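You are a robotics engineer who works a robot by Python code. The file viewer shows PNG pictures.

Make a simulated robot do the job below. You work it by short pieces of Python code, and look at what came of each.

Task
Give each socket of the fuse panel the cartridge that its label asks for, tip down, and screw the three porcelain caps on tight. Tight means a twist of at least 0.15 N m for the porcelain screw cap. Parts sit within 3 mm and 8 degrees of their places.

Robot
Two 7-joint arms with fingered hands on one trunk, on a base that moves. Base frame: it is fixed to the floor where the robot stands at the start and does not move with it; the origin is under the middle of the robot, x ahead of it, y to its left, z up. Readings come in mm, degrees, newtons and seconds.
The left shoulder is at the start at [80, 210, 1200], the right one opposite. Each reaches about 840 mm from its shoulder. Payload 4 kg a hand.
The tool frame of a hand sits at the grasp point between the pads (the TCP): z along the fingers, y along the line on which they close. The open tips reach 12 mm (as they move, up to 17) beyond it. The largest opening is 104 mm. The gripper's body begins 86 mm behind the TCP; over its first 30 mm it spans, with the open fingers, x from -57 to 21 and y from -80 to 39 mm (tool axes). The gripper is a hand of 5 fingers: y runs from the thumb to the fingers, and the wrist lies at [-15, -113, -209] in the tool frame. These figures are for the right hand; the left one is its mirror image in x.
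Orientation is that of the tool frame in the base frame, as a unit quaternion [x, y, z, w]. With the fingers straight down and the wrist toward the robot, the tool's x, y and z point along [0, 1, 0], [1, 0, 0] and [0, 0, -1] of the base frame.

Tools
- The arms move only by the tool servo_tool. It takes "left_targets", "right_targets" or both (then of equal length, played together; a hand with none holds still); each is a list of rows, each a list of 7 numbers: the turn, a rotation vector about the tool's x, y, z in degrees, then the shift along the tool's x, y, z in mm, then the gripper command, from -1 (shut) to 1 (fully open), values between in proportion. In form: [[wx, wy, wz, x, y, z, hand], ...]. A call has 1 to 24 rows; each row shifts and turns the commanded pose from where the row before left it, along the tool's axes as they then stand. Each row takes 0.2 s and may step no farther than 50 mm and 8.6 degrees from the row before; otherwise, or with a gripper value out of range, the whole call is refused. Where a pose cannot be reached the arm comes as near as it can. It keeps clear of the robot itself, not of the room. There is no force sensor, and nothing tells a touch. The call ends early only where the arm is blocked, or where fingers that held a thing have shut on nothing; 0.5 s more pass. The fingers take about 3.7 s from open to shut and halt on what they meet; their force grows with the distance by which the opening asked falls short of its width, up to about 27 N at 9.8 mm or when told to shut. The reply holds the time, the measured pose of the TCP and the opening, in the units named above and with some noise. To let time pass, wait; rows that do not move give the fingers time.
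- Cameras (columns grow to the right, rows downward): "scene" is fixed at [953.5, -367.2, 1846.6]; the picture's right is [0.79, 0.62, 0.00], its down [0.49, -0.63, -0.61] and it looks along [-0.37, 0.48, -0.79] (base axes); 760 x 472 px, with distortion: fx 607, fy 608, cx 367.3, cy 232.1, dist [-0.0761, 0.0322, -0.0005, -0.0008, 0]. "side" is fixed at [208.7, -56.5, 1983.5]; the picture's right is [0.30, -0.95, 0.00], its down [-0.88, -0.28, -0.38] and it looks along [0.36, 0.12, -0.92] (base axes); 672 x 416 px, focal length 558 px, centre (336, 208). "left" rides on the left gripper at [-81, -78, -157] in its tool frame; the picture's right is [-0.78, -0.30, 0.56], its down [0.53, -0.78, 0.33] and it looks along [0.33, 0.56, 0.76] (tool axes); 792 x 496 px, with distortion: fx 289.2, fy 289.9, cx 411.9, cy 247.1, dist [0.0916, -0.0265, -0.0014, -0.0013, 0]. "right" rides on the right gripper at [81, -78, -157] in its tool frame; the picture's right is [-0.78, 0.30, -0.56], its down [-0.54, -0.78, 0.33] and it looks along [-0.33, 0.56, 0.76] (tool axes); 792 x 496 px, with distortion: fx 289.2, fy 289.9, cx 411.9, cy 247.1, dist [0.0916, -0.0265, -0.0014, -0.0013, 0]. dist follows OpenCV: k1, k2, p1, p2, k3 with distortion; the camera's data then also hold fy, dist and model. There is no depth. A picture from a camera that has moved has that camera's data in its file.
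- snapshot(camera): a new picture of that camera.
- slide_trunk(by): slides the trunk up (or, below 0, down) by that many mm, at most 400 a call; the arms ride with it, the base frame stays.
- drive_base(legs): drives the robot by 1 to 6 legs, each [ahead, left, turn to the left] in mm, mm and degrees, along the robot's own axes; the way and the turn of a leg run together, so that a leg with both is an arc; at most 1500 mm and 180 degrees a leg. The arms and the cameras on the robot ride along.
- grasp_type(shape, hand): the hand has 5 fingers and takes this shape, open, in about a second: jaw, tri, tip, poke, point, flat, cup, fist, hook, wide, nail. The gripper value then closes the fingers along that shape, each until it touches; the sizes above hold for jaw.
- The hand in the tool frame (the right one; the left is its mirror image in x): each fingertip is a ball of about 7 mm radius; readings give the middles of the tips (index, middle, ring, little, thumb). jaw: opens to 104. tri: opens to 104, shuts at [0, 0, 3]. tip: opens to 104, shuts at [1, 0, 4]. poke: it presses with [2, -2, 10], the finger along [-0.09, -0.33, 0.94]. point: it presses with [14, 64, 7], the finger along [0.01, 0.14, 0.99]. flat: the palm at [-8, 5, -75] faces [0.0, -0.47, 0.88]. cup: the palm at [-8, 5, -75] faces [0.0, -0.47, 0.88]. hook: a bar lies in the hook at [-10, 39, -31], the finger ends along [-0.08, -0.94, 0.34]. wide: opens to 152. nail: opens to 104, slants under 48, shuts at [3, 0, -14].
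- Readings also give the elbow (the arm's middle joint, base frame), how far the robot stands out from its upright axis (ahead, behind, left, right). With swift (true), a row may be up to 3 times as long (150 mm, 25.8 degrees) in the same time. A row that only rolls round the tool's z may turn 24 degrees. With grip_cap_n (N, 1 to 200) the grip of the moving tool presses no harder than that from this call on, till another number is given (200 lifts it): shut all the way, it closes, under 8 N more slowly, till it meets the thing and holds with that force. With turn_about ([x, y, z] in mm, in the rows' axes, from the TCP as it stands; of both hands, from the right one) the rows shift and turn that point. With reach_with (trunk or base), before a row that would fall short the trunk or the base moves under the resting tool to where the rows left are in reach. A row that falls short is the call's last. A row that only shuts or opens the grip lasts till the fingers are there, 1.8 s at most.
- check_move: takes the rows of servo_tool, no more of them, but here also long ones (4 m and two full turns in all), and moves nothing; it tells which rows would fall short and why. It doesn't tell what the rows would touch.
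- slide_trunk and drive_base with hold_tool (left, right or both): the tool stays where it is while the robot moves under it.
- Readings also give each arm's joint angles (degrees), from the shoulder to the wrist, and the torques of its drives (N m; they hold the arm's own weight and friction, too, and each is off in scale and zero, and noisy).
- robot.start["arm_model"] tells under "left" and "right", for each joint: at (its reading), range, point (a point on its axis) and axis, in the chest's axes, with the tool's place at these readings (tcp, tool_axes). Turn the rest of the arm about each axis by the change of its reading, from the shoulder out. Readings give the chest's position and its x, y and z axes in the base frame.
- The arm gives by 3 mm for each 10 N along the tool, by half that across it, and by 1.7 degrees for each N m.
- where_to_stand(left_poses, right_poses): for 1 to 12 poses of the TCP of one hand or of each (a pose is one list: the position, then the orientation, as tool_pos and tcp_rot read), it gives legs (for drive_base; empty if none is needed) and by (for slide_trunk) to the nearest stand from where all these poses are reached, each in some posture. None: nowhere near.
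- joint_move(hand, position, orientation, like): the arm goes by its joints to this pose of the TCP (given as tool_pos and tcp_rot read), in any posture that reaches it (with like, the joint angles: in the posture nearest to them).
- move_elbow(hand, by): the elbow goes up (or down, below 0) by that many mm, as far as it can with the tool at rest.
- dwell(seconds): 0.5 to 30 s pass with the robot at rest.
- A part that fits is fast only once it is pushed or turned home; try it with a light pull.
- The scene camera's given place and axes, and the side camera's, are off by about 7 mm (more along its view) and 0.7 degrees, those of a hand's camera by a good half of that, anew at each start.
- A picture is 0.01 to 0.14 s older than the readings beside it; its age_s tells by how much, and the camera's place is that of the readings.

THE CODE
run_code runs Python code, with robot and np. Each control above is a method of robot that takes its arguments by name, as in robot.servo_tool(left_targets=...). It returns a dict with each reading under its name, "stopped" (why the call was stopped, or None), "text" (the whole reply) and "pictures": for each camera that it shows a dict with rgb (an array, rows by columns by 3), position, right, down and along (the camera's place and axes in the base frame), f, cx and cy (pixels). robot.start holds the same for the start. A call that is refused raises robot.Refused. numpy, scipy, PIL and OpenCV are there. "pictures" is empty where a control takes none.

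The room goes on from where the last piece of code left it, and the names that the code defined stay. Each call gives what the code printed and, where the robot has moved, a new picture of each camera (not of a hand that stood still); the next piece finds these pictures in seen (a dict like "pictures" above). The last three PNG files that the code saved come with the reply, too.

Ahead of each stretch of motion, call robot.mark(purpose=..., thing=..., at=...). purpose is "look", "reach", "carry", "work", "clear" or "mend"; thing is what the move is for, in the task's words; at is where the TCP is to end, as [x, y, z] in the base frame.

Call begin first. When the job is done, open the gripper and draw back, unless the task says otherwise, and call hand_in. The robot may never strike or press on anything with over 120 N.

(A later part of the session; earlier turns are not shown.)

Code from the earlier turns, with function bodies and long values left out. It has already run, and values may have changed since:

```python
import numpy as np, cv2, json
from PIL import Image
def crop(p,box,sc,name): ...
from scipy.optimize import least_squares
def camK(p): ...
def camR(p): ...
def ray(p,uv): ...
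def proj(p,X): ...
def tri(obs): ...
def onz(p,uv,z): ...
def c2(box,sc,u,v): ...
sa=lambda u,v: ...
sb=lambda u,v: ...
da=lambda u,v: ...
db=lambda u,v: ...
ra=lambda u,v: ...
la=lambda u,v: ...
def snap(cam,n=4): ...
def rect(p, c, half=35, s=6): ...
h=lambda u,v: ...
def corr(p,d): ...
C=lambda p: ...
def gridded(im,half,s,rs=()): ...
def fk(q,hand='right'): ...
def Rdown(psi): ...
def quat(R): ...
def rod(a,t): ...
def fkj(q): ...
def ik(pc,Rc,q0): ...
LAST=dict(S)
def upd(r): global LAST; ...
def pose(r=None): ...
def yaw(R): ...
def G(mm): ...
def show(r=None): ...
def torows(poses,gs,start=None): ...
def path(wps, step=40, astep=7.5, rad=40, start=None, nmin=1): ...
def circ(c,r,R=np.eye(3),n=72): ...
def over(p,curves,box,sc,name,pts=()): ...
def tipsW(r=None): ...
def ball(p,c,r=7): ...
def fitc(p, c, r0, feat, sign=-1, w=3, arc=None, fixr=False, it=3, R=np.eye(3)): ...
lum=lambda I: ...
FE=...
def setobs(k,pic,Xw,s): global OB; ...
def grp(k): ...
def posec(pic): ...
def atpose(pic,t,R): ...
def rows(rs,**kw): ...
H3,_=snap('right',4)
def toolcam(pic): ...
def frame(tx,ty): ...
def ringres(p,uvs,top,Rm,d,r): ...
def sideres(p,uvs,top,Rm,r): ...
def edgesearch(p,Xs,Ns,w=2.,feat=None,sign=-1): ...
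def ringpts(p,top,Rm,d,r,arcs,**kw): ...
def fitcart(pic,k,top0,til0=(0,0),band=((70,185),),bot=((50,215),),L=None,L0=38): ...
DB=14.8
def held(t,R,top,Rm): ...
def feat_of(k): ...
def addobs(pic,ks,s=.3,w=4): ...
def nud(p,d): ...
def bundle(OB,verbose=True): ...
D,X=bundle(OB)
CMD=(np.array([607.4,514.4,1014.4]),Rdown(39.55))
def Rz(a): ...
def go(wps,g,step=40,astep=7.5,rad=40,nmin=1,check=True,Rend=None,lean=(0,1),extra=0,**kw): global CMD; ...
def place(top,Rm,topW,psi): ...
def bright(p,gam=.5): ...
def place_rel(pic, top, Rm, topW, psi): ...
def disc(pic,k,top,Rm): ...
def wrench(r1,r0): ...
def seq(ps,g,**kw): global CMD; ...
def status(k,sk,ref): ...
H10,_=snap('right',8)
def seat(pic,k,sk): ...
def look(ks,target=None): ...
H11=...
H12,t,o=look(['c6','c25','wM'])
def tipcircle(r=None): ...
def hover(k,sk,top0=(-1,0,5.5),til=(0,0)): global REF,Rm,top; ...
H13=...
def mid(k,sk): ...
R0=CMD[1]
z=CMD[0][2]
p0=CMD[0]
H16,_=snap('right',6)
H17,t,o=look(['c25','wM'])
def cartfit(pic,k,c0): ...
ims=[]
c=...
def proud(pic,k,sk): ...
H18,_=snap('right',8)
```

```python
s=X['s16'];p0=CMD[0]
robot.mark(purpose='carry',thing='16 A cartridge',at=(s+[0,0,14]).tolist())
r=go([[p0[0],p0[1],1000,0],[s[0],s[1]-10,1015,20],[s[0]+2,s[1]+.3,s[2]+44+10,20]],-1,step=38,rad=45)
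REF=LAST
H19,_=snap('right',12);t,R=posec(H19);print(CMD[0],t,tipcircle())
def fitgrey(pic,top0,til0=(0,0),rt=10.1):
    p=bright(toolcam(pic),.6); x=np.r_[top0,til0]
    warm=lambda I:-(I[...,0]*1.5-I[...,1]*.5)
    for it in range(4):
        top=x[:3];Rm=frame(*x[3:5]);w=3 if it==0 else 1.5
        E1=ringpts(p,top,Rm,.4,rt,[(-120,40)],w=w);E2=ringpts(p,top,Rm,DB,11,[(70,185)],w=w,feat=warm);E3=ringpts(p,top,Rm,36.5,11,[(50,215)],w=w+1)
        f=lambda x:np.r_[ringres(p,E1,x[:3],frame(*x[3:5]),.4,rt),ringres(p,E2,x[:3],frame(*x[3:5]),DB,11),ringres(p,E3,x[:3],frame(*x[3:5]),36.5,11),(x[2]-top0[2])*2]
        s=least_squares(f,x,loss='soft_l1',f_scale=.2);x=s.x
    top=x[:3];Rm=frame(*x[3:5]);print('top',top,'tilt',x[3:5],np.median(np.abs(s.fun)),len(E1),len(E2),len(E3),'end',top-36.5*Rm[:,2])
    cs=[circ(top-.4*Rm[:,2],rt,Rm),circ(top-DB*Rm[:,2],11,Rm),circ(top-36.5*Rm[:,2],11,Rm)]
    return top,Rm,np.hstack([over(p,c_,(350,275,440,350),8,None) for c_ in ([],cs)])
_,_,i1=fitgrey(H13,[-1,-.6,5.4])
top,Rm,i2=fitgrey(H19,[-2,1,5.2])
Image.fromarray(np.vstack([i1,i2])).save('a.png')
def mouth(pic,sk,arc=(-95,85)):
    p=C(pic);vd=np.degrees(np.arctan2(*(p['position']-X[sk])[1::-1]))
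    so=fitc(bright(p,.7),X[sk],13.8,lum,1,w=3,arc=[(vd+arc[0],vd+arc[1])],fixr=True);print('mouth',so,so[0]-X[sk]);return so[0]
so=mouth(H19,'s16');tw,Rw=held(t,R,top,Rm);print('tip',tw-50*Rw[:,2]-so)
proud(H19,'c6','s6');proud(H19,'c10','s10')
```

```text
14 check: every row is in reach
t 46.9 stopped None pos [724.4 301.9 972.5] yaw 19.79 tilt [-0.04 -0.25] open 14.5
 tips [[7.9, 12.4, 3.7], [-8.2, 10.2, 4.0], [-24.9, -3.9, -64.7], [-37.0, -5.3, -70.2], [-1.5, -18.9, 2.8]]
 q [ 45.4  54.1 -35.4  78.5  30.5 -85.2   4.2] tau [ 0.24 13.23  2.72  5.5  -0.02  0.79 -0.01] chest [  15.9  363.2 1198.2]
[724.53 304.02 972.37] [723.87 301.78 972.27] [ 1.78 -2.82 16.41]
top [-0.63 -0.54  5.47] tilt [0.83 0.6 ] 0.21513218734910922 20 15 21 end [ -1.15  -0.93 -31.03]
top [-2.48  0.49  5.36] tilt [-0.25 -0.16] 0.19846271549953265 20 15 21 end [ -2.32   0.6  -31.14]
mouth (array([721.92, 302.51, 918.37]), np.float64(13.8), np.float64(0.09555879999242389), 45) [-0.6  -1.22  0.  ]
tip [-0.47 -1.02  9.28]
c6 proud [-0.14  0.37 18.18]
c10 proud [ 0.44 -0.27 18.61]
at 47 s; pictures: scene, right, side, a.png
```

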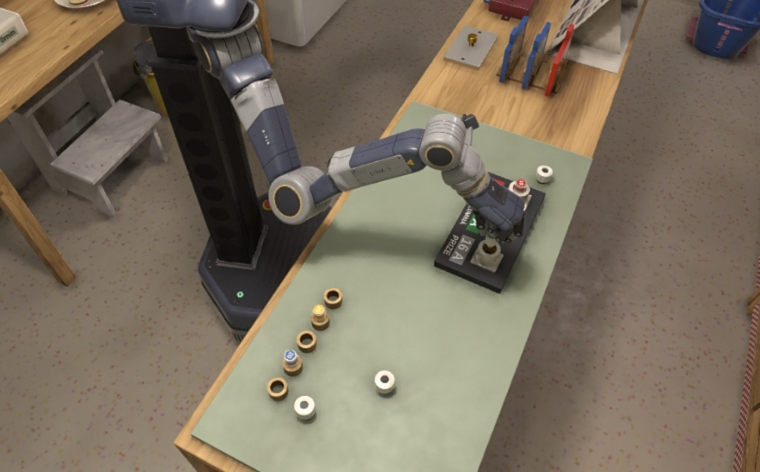

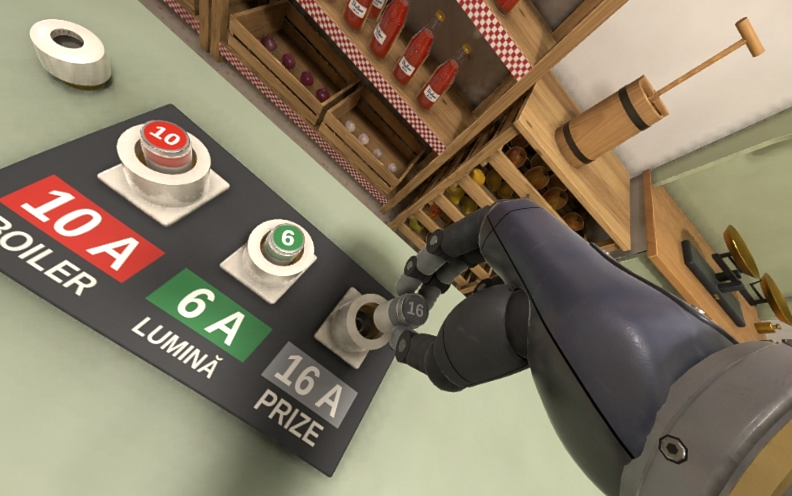

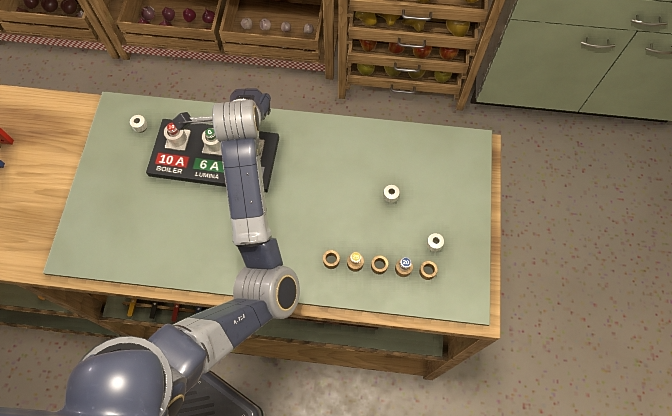

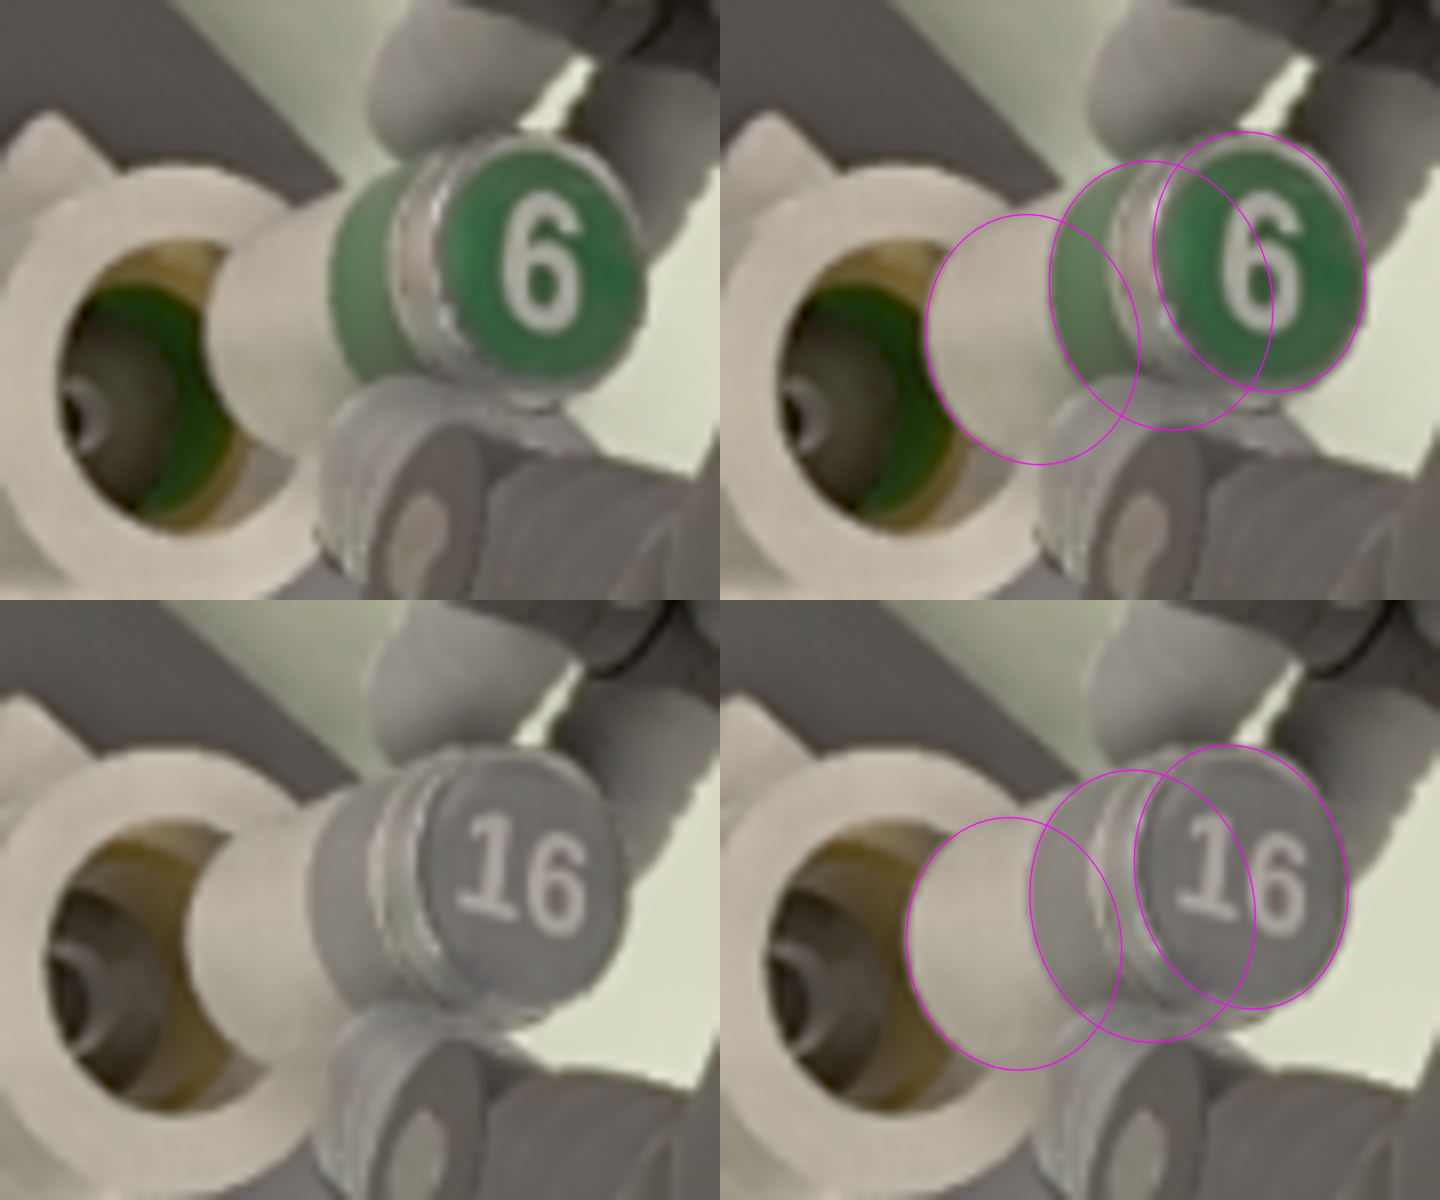

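```python
z=CMD[0][2]
r=go([[724.9,304.3,z-10,20],[724.9,304.3,z-31,20]],-1,step=12,rad=4,check=False)
def mid2(sk):
    pic,_=snap('right',12);t,R=posec(pic);print('cmd',CMD[0],'cam',t,'force',wrench(LAST,REF))
    so=mouth(pic,sk,(-85,60));tw,Rw=held(t,R,top,Rm);e=tw-50*Rw[:,2]-so;print('tip',e)
    q=bright(C(pic),.55)
    Image.fromarray(np.hstack([rect(q,so,25,14),gridded(rect(q,so,25,14),25,14,[11,13.8,21])])).save('a.png')
    return pic,e
H20,e=mid2('s16')
```

```text
t 48.5 stopped None pos [726.8 303.5 941.9] yaw 19.79 tilt [-0.13 -0.19] open 14.0
 tips [[7.9, 12.4, 3.7], [-8.2, 10.2, 4.0], [-24.9, -3.9, -64.7], [-37.0, -5.3, -70.2], [-1.5, -18.9, 2.8]]
 q [ 45.7  50.5 -36.1  77.5  28.8 -81.2   3.1] tau [ 0.34 12.59  2.78  4.81 -0.06  0.86 -0.09] chest [  15.8  363.2 1198.2]
cmd [724.9  304.3  941.37] cam [724.53 301.72 941.1 ] force [-1.31 -0.23  1.82]
mouth (array([721.25, 302.13, 918.37]), np.float64(13.8), np.float64(0.09270831113193001), 37) [-1.28 -1.6   0.  ]
tip [  0.91  -0.63 -21.9 ]
at 48 s; pictures: scene, right, side, a.png
```

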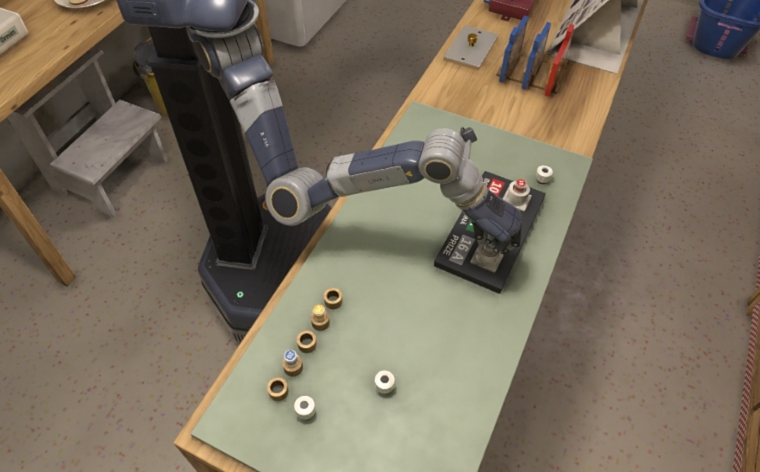

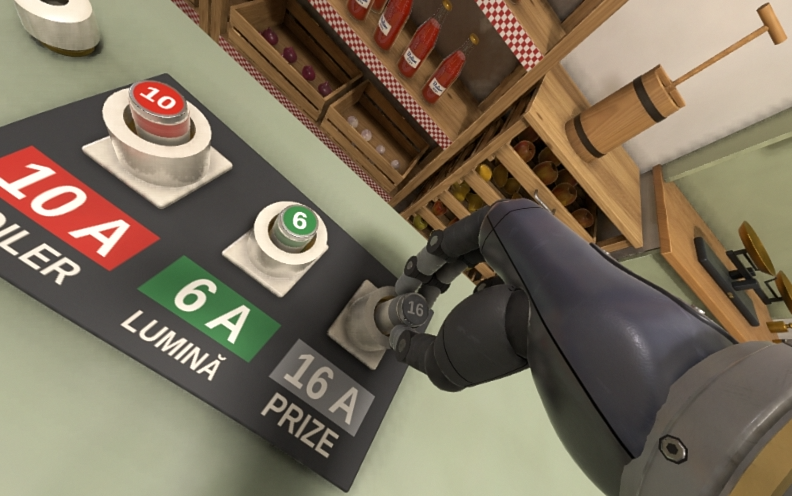

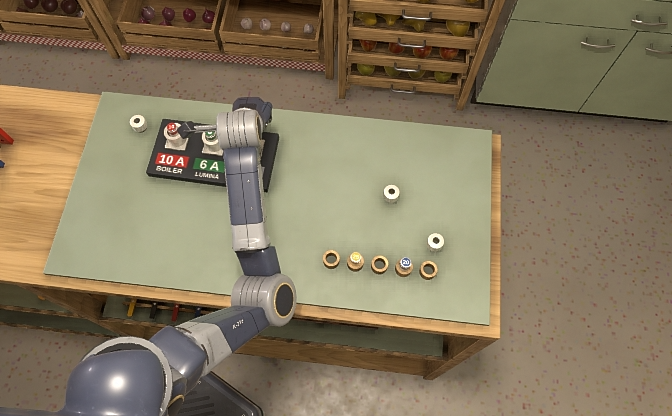

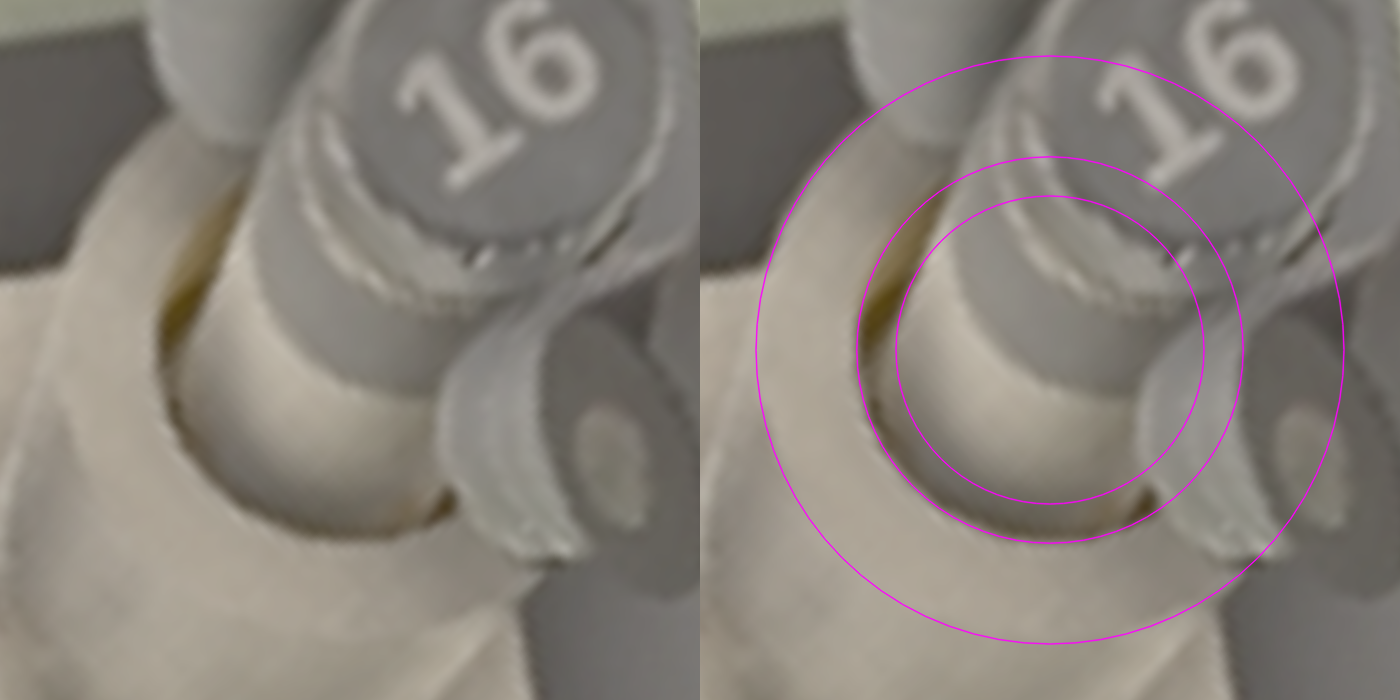

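```python
R0=CMD[1];z=CMD[0][2]
r=seq([(np.array([724.25,304.75,z-d]),R0) for d in (.7,2.3,4.5,7,9.3)],-1)
H21,e=mid2('s16')
```

```text
t 49.7 stopped None pos [724.2 304.2 932. ] yaw 19.79 tilt [-0.04 -0.25] open 14.0
 tips [[7.9, 12.4, 3.7], [-8.2, 10.2, 4.0], [-24.9, -3.9, -64.7], [-37.0, -5.3, -70.2], [-1.5, -18.9, 2.8]]
 q [ 46.5  49.6 -37.7  77.5  28.9 -79.8   3.5] tau [-0.11 12.75  2.35  4.82 -0.11  0.8  -0.03] chest [  15.6  363.2 1198.6]
cmd [724.25 304.75 932.07] cam [724.08 303.32 931.23] force [-1.24 -0.31  2.19]
mouth (array([721.69, 303.16, 918.37]), np.float64(13.8), np.float64(0.09503112520175172), 30) [-0.83 -0.56  0.  ]
tip [ -0.05  -0.13 -31.76]
at 50 s; pictures: scene, right, side, a.png
```

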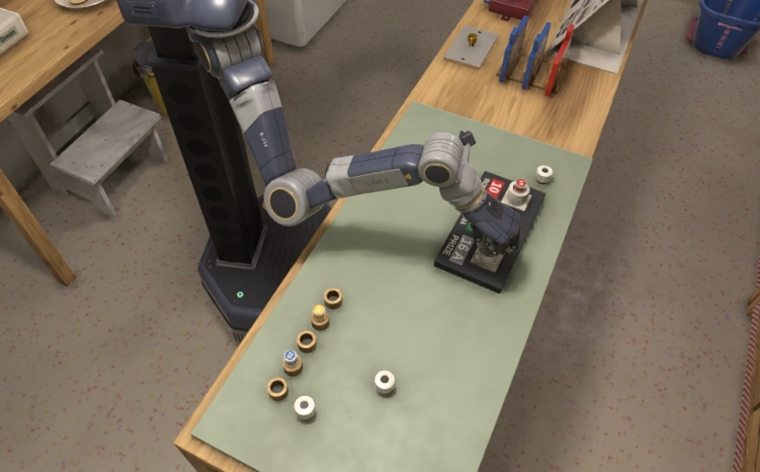

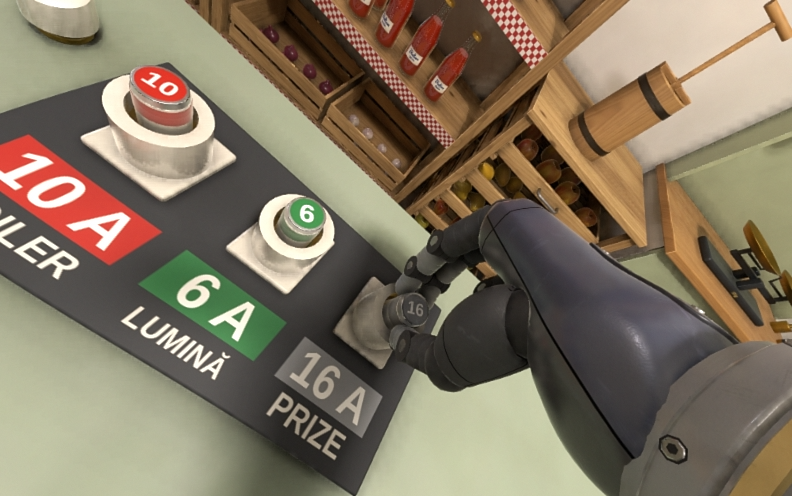

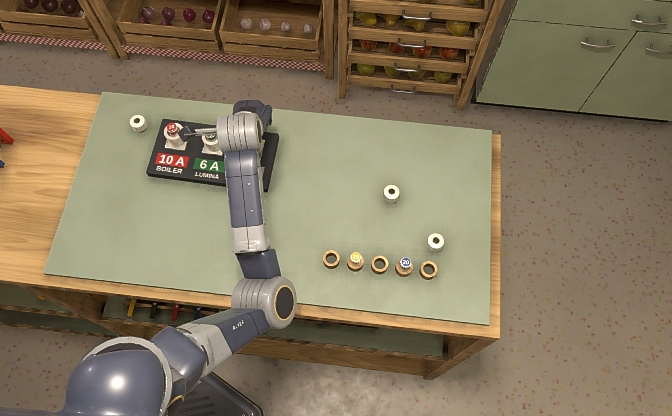

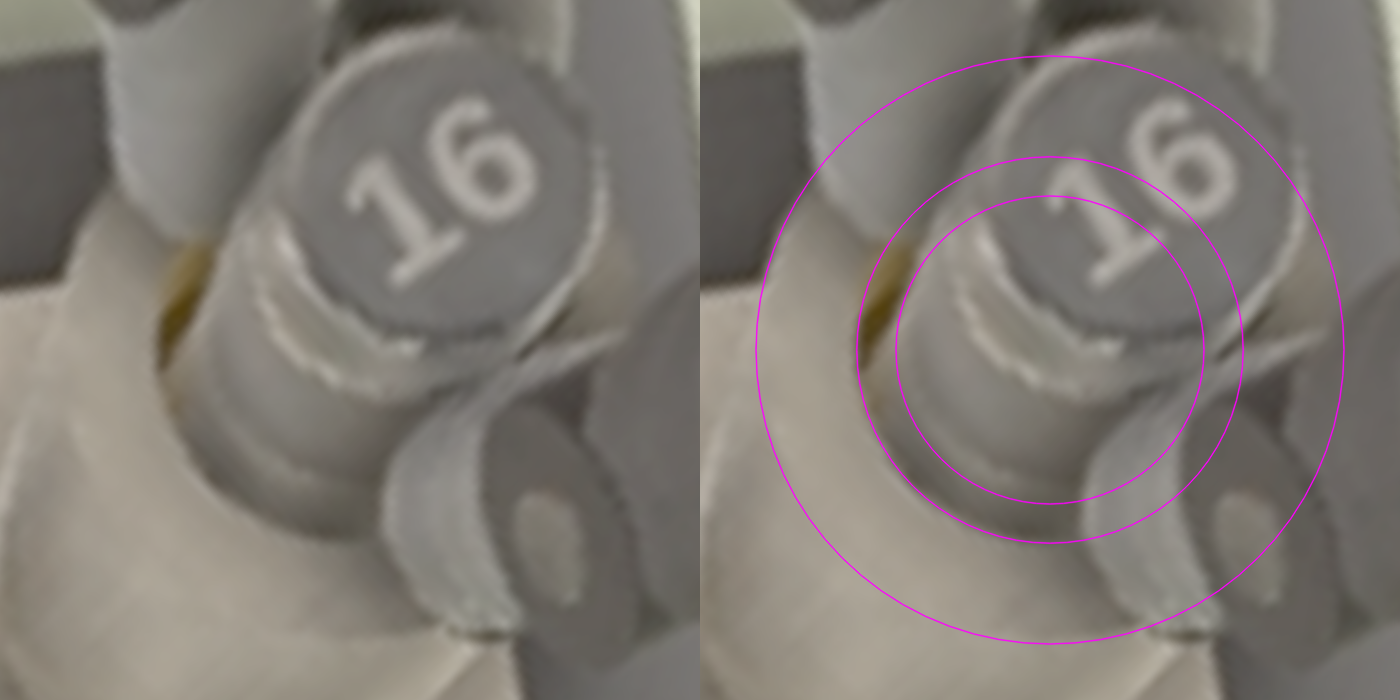

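```python
p0=CMD[0]
robot.mark(purpose='clear',thing='16 A cartridge',at=[p0[0],p0[1],975])
r=seq([CMD],G(40))
H22,_=snap('right',8)
for k in ('10','6','16'): proud(H22,'c'+k,'s'+k)
ims=[]
for pic,k in ((H19,'wL'),(H16,'wL'),(H3,'wM')):
    p=C(pic);c=fitc(p,X[k],7.1,lum,1,w=4)[0];print(c)
    u,v=proj(p,c-[0,0,15])[0].astype(int);hw=50 if k=='wL' else 36;sc=500//(2*hw)+(k!='wL')
    cs=[circ(c,7.1),circ(c-[0,0,2],17),circ(c-[0,0,22],17),circ(c-[0,0,32],13)]
    ims.append(np.vstack([over(bright(p,.8),c_,(u-hw,v-hw,u+hw,v+hw),sc,None)[:500,:500] for c_ in ([],cs)]))
Image.fromarray(np.hstack(ims)).save('a.png')
Rch=np.array(LAST['chest axes']).T;ch=np.array(LAST['chest position'])
for k,dz in (('s10',15),('s6',15),('s16',15),('wL',-6),('wM',-6),('wR',-6)):
    out=[]
    for ps in range(-80,131,15):
        q,e,m=ik(Rch.T@(X[k]+[0,0,dz]-ch),Rch.T@Rdown(ps),LAST['right_joint angles']);out.append((ps,int(m)) if e<1 else None)
    print(k,[o for o in out if o])
```

```text
t 51.2 stopped None pos [724.4 304.3 931.6] yaw 19.79 tilt [-0.13 -0.19] open 41.1
 tips [[9.2, 27.5, 4.4], [-8.7, 26.9, 3.2], [-24.7, -8.2, -57.4], [-36.7, -8.1, -63.9], [-0.4, -28.7, 3.2]]
 q [ 46.4  49.6 -37.6  77.4  28.9 -79.7   3.5] tau [ 0.26 12.88  2.6   5.24 -0.06  0.78 -0.05] chest [  15.8  363.2 1198.6]
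c10 proud [ 0.48 -0.29 18.43]
c6 proud [-0.14  0.37 18.01]
c16 proud [-0.13 -0.22 20.4 ]
[707.68 573.33 891.58]
[708.38 574.94 891.58]
[711.94 -19.72 891.58]
s10 [(-65, 9), (-50, 11), (-35, 14), (-20, 19), (-5, 25), (10, 32), (25, 38), (40, 41), (55, 42), (70, 41), (85, 37), (100, 28), (115, 3)]
s6 [(-80, 8), (-65, 12), (-50, 13), (-35, 14), (-20, 19), (-5, 26), (10, 32), (25, 37), (40, 39), (55, 39), (70, 37), (85, 33), (100, 27), (115, 8)]
s16 [(-80, 14), (-65, 15), (-50, 14), (-35, 16), (-20, 22), (-5, 29), (10, 34), (25, 37), (40, 38), (55, 37), (70, 34), (85, 29), (100, 22)]
wL [(-35, 0), (-20, 25), (-5, 37), (10, 43), (25, 46), (40, 44), (55, 39), (70, 29), (85, 10)]
wM [(-80, 25), (-65, 30), (-50, 35), (-35, 39), (-20, 41), (-5, 40), (10, 37), (25, 35), (40, 31), (55, 9)]
wR [(-80, 30), (-65, 35), (-50, 38), (-35, 39), (-20, 37), (-5, 34), (10, 30), (25, 26), (40, 18)]
at 51 s; pictures: scene, right, side, a.png
```

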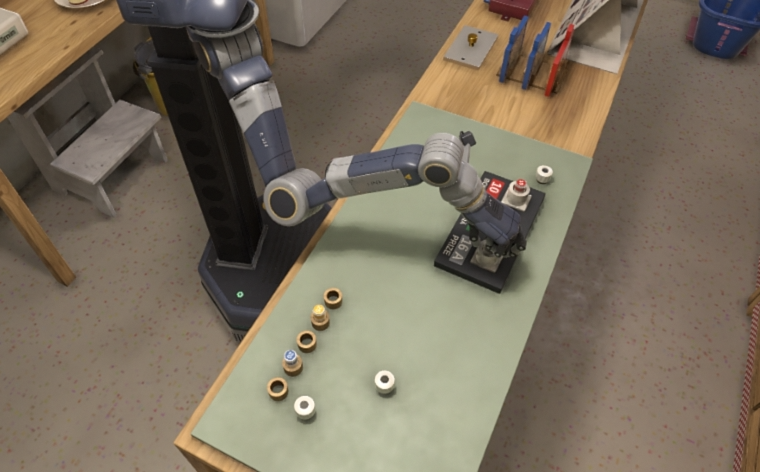

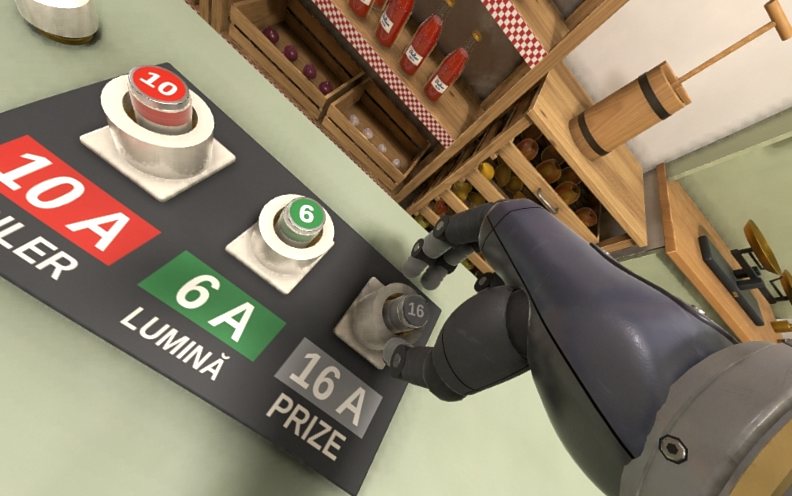

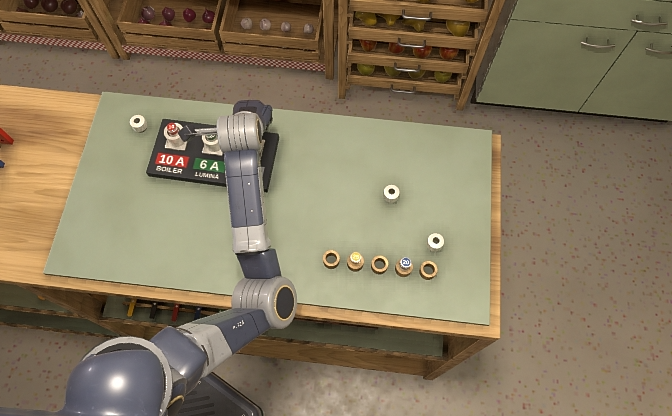

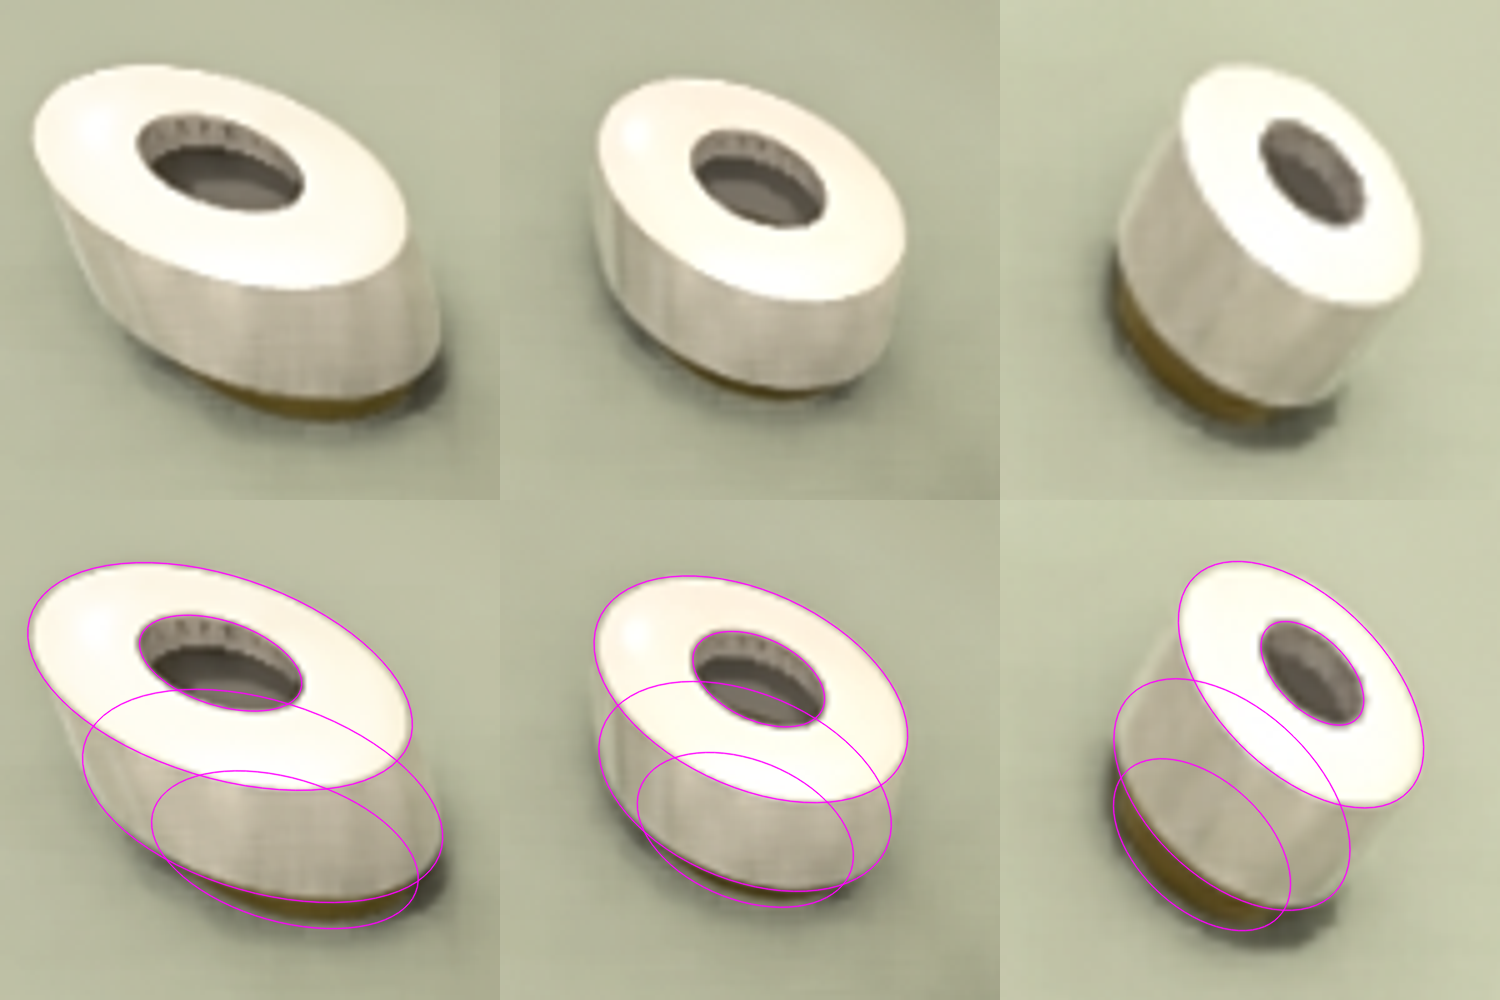

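```python
p0=CMD[0];c=X['wL'];robot.mark(purpose='reach',thing='porcelain cap',at=(c-[0,0,7]).tolist())
r=go([[p0[0],p0[1],990,22],[c[0],c[1],985,55],[c[0],c[1],915,55]],G(50),step=42,rad=35)
H23,t,o=look(['wL'])
```

```text
12 check: every row is in reach
t 54.1 stopped None pos [708.3 575.5 914.2] yaw 55.09 tilt [-0.18 -0.18] open 49.0
 tips [[8.2, 32.3, 4.0], [-8.2, 31.3, 4.0], [-24.9, -6.2, -56.1], [-36.3, -9.5, -62.3], [0.1, -33.0, 3.6]]
 q [ 13.5  64.4 -39.1  44.2  44.3 -64.3 -14.9] tau [-0.4  16.36  3.12  5.29  0.27  0.8  -0.09] chest [  15.5  363.  1199.6]
cmd [707.6  575.76 915.  ] cam [707.35 575.75 914.67] yaw 55.04
wL [708.94 574.64 891.58] d [ 1.34 -1.12] r 7.47 e 0.09 n 72 rel [  1.59  -1.11 -23.09]
at 54 s; pictures: scene, right, side
```

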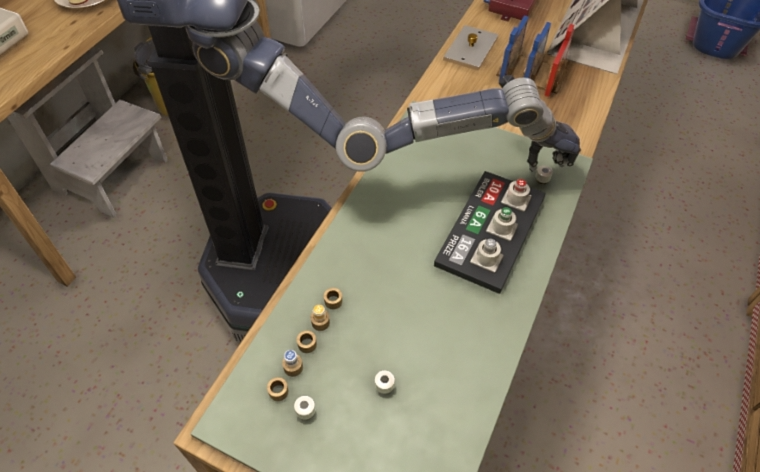

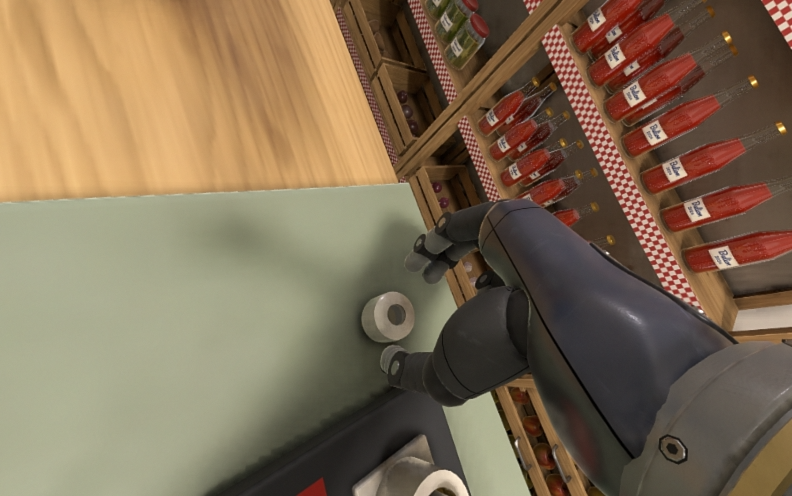

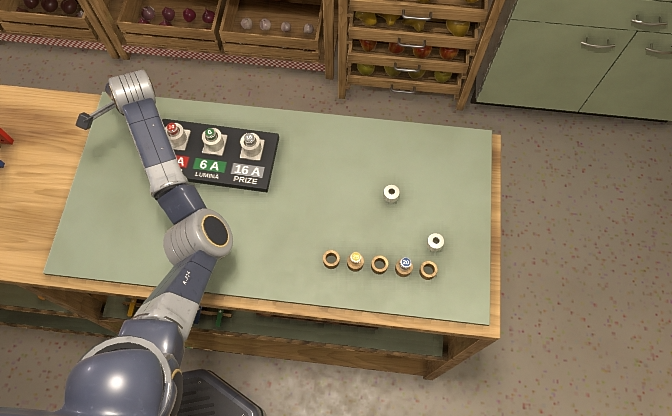

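```python
r=go([[709.0,575.6,884.8,55]],G(46),step=18,check=False)
r=seq([CMD],-1,grip_cap_n=10)
def fitcap(pic,top0,til0=(0,0),zw=1.):
    p=bright(toolcam(pic),.7); x=np.r_[top0,til0].astype(float)
    x[:3]=fitc(p,x[:3],7.3,lum,1,w=3.5)[0]
    for it in range(4):
        top=x[:3];Rm=frame(*x[3:5]);w=3 if it==0 else 1.5
        E1=ringpts(p,top,Rm,0,7.35,[(0,360)],w=w,feat=lum,sign=1);E2=ringpts(p,top,Rm,2,16.7,[(-125,150)],w=w,feat=lum);E3=ringpts(p,top,Rm,22,16.8,[(60,165)],w=w+1)
        f=lambda x:np.r_[ringres(p,E1,x[:3],frame(*x[3:5]),0,7.35),ringres(p,E2,x[:3],frame(*x[3:5]),2,16.7),ringres(p,E3,x[:3],frame(*x[3:5]),22,16.8),(x[2]-top0[2])*zw]
        s=least_squares(f,x,loss='soft_l1',f_scale=.2);x=s.x
    top=x[:3];Rm=frame(*x[3:5]);print('cap top',top,'tilt',x[3:5],'res %.2f'%np.median(np.abs(s.fun)),len(E1),len(E2),len(E3),'end',top-31*Rm[:,2])
    cs=[circ(top,7.35,Rm),circ(top-2*Rm[:,2],16.7,Rm),circ(top-22*Rm[:,2],16.8,Rm)]
    return top,Rm,np.hstack([over(p,c_,(345,265,455,360),7,None) for c_ in ([],cs)])
H24,_=snap('right',10);print(posec(H24)[0],tipcircle())
top,Rm,im=fitcap(H24,[-1,0,6.8]);Image.fromarray(im).save('a.png')
```

```text
t 55.4 stopped None pos [709.  575.1 884.7] yaw 55.09 tilt [-0.21 -0.29] open 46.2
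 tips [[8.5, 29.5, 3.8], [-9.5, 30.2, 3.8], [-25.2, -6.6, -54.9], [-36.3, -8.2, -61.7], [0.6, -31.5, 3.2]]
 q [ 12.9  62.3 -38.9  41.5  44.1 -60.6 -17. ] tau [ 0.32 15.72  2.42  5.3   0.32  0.82 -0.07] chest [  15.6  363.  1199.5]
t 57.1 stopped None pos [709.1 575.  885. ] yaw 55.09 tilt [-0.07 -0.22] open 27.7
 tips [[8.3, 20.6, 4.0], [-9.0, 20.6, 4.2], [-25.1, -6.9, -61.8], [-35.7, -6.5, -66.5], [0.7, -22.1, 3.0]]
 q [ 12.9  62.3 -38.9  41.6  44.1 -60.6 -16.9] tau [-0.31 16.46  2.52  5.69  0.2   0.67 -0.07] chest [  15.7  362.9 1199.6]
[708.67 575.26 885.02] [-0.35  0.11 22.24]
cap top [1.19 0.92 6.82] tilt [-0.13  0.38] res 0.13 45 35 14 end [  1.26   0.71 -24.18]
at 57 s; pictures: scene, right, side, a.png
```

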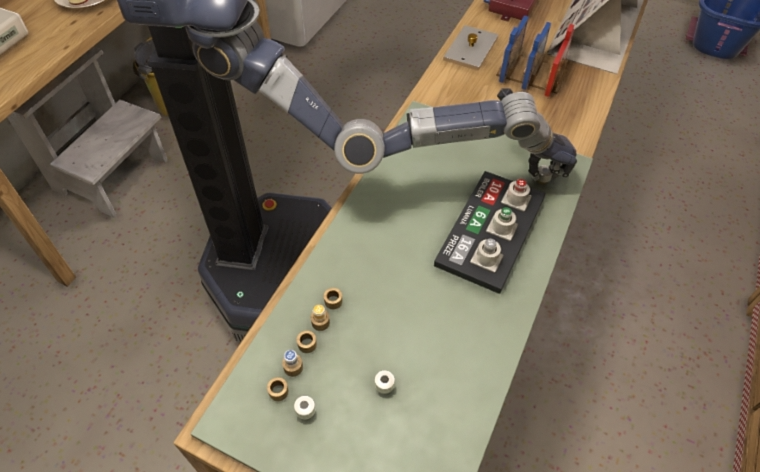

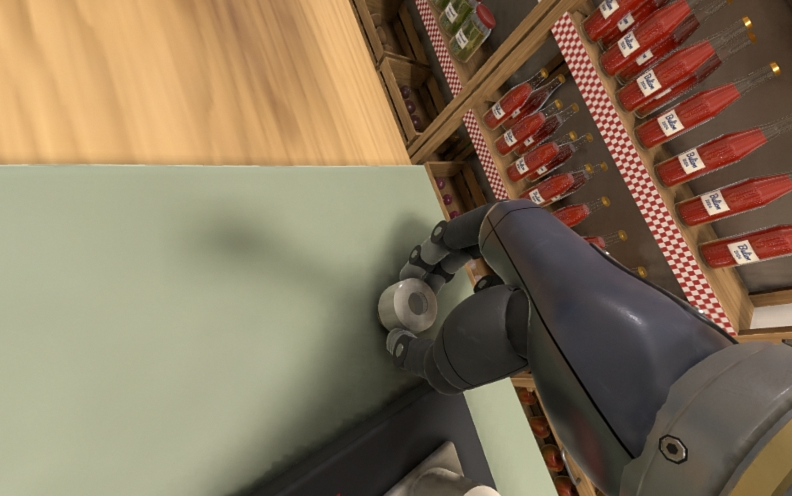

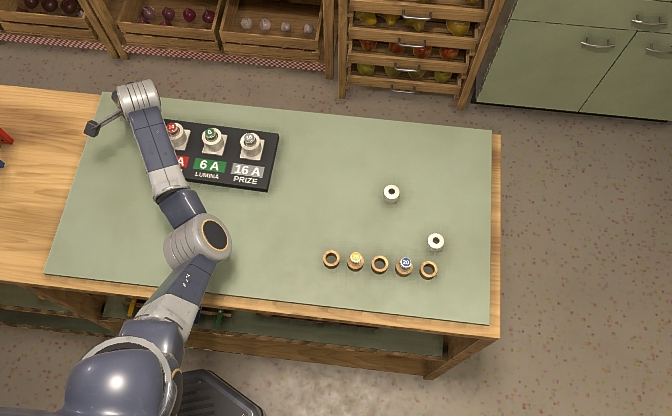

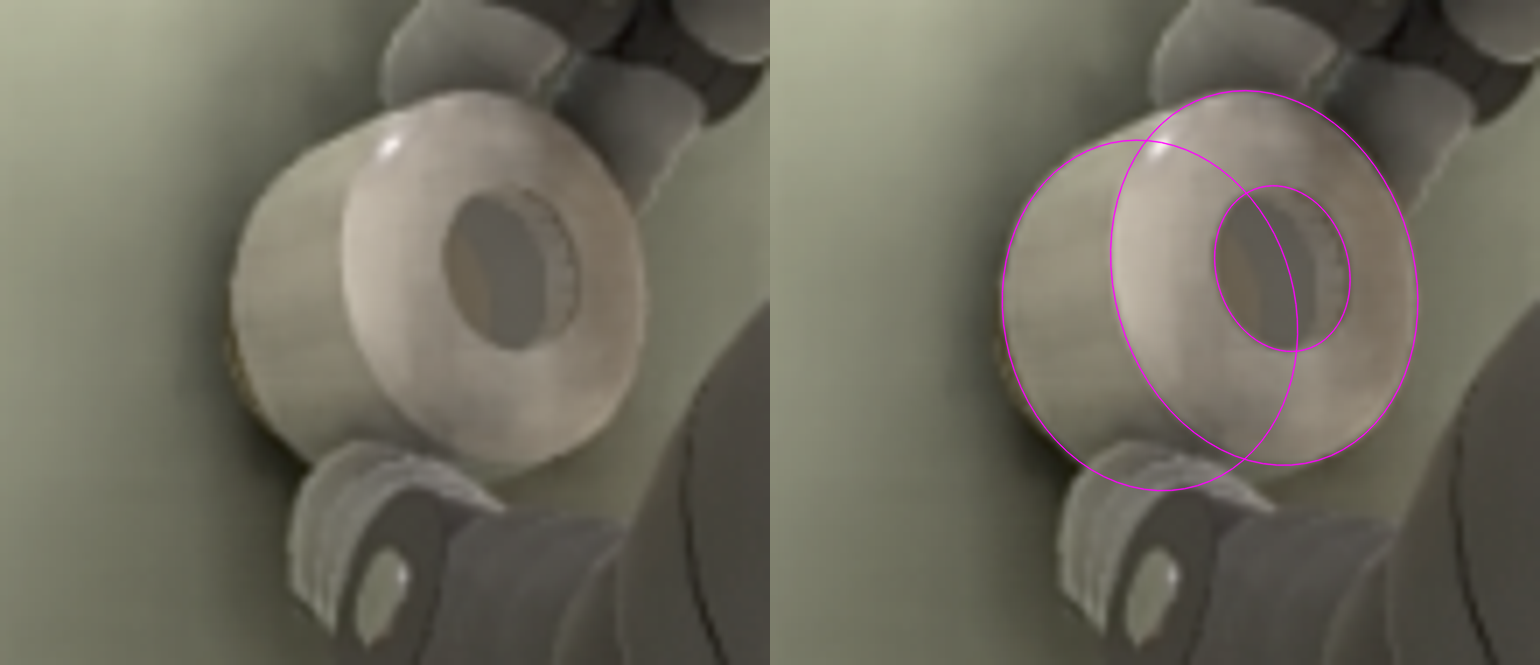

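```python
s=X['s10'];p0=CMD[0];PS=95
robot.mark(purpose='carry',thing='porcelain cap',at=(s+[0,0,20]).tolist())
q=s-Rz(PS)@np.r_[top[:2],0]
r=go([[p0[0],p0[1],990,65],[q[0],q[1],990,PS],[q[0],q[1],970,PS]],-1,step=28,rad=35)
REF=LAST
def caphover(sk,arc=(-95,75),ref=False):
    global top,Rm,REF
    if ref: REF=LAST
    pic,_=snap('right',10);t,R=posec(pic);print('cmd',CMD[0],'cam',t,'force',wrench(LAST,REF))
    top,Rm,im=fitcap(pic,top)
    so=mouth(pic,sk,arc);tw,Rw=held(t,R,top,Rm);e=tw-31*Rw[:,2]-so;print('cap end rel',e,'axis',np.degrees(Rw[:2,2]))
    p=bright(C(pic),.7)
    cs=[circ(tw,7.35,Rw),circ(tw-2*Rw[:,2],16.7,Rw),circ(tw-22*Rw[:,2],16.8,Rw),circ(so,13.8),circ(so,21.2)]
    Image.fromarray(np.hstack([over(p,c_,(335,265,445,365),7,None) for c_ in ([],cs)])).save('a.png')
    return pic,e
if r: H25,e=caphover('s10')
```

```text
11 check: every row is in reach
t 59.7 stopped None pos [697.2 470.3 970.4] yaw 94.93 tilt [-0.23 -0.01] open 27.5
 tips [[8.7, 20.4, 4.0], [-9.0, 18.9, 4.2], [-24.5, -5.5, -65.6], [-36.8, -4.5, -70.7], [0.7, -22.1, 3.0]]
 q [ 23.6  71.7 -32.2  37.8  66.1 -90.  -65.9] tau [ 0.21 16.37  2.39  5.39  0.8   0.35  0.  ] chest [  15.3  362.5 1199.9]
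cmd [696.09 470.94 970.  ] cam [696.21 468.19 969.52] force [0. 0. 0.]
cap top [1.18 1.05 6.93] tilt [ 0.05 -0.07] res 0.07 44 30 14 end [  1.15   1.09 -24.07]
mouth (array([695.3 , 470.46, 918.37]), np.float64(13.8), np.float64(0.09403989470174334), 43) [ 0.22 -1.59  0.  ]
cap end rel [-0.37 -1.18 27.09] axis [ 0.32 -0.04]
at 60 s; pictures: scene, right, side, a.png
```

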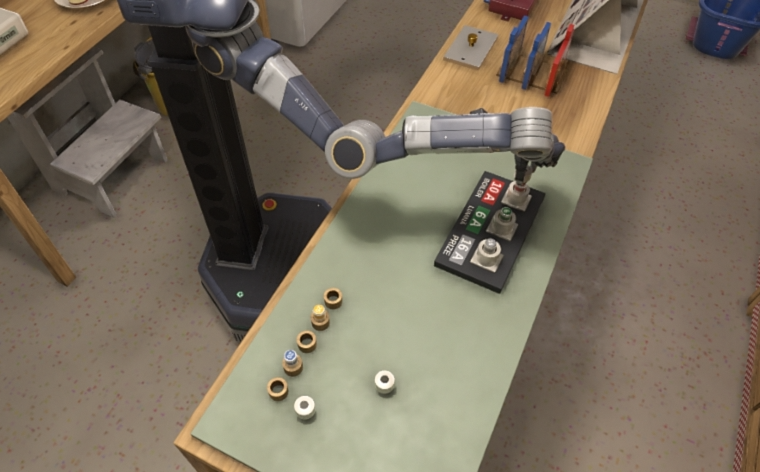

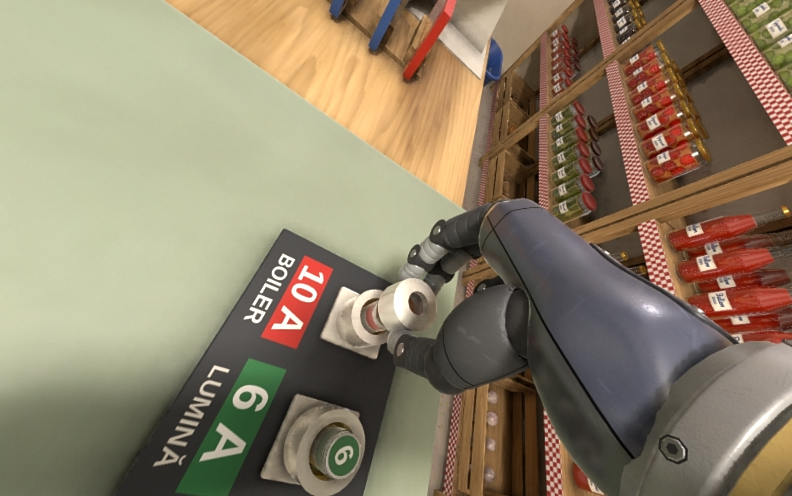

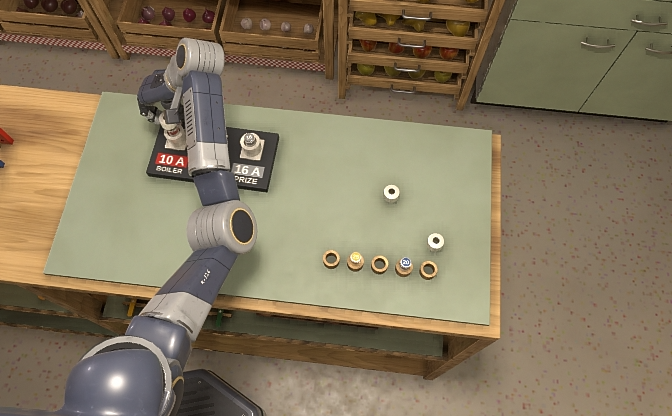

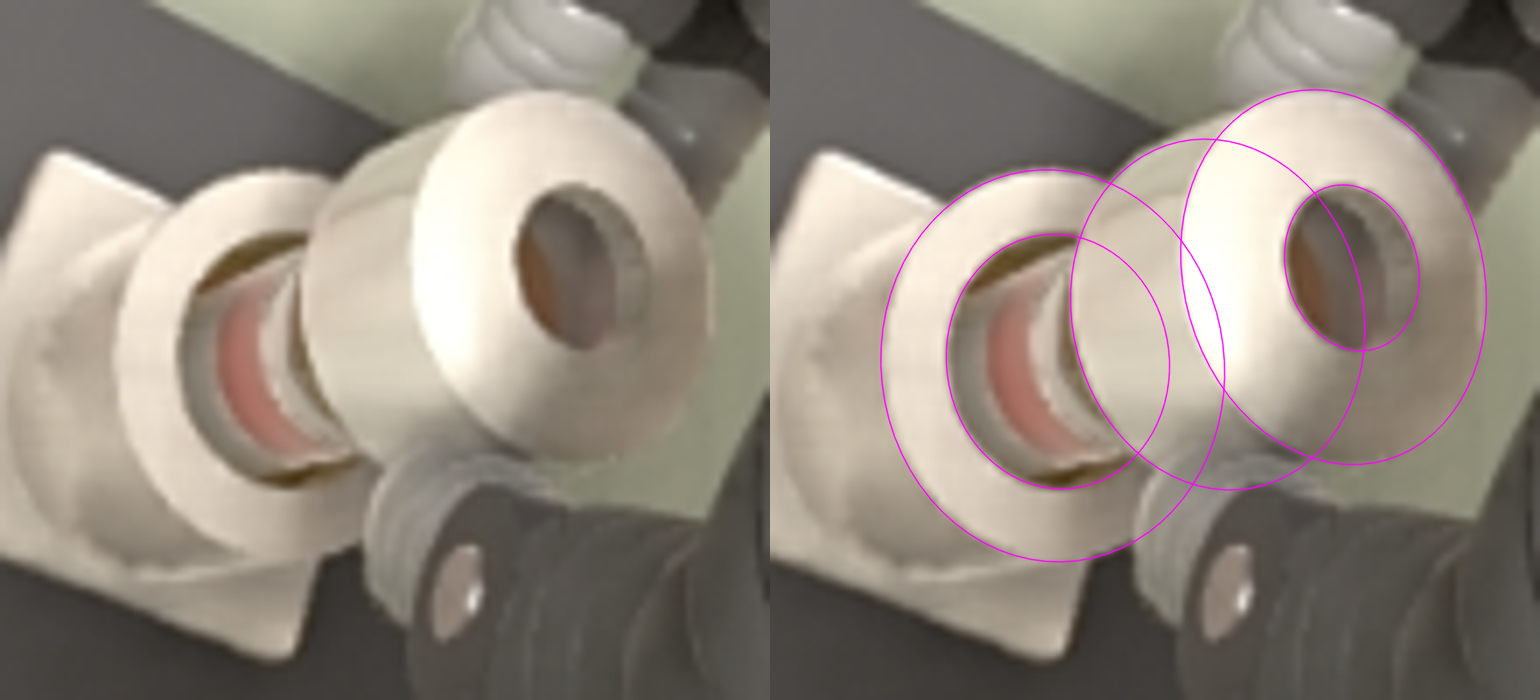

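```python
R0=CMD[1];p0=CMD[0]+[.5,.9,0]
r=seq([(p0-[0,0,d],R0) for d in (2,6,10,15,20,23.5)],-1)
H26,e=caphover('s10',(-60,50))
```

```text
t 61.5 stopped None pos [698.6 472.8 945.6] yaw 94.93 tilt [-0.11 -0.12] open 27.2
 tips [[8.7, 20.4, 4.0], [-8.6, 19.3, 3.4], [-24.5, -5.5, -65.6], [-36.8, -4.5, -70.7], [0.4, -21.7, 2.7]]
 q [ 23.1  69.9 -32.2  36.5  65.4 -87.8 -67.8] tau [ 0.18 15.97  2.26  5.23  0.86  0.23 -0.02] chest [  15.1  362.4 1199.8]
cmd [696.59 471.84 946.5 ] cam [697.15 471.18 946.32] force [ 0.55 -0.1   0.42]
cap top [1.01 2.37 6.96] tilt [-0.15  3.87] res 0.07 45 32 14 end [  1.09   0.27 -23.97]
mouth (array([695.74, 471.97, 918.37]), np.float64(13.8), np.float64(0.014597321590283485), 27) [ 0.66 -0.08  0.  ]
cap end rel [0.96 0.3  3.99] axis [-3.64 -0.53]
at 62 s; pictures: scene, right, side, a.png
```

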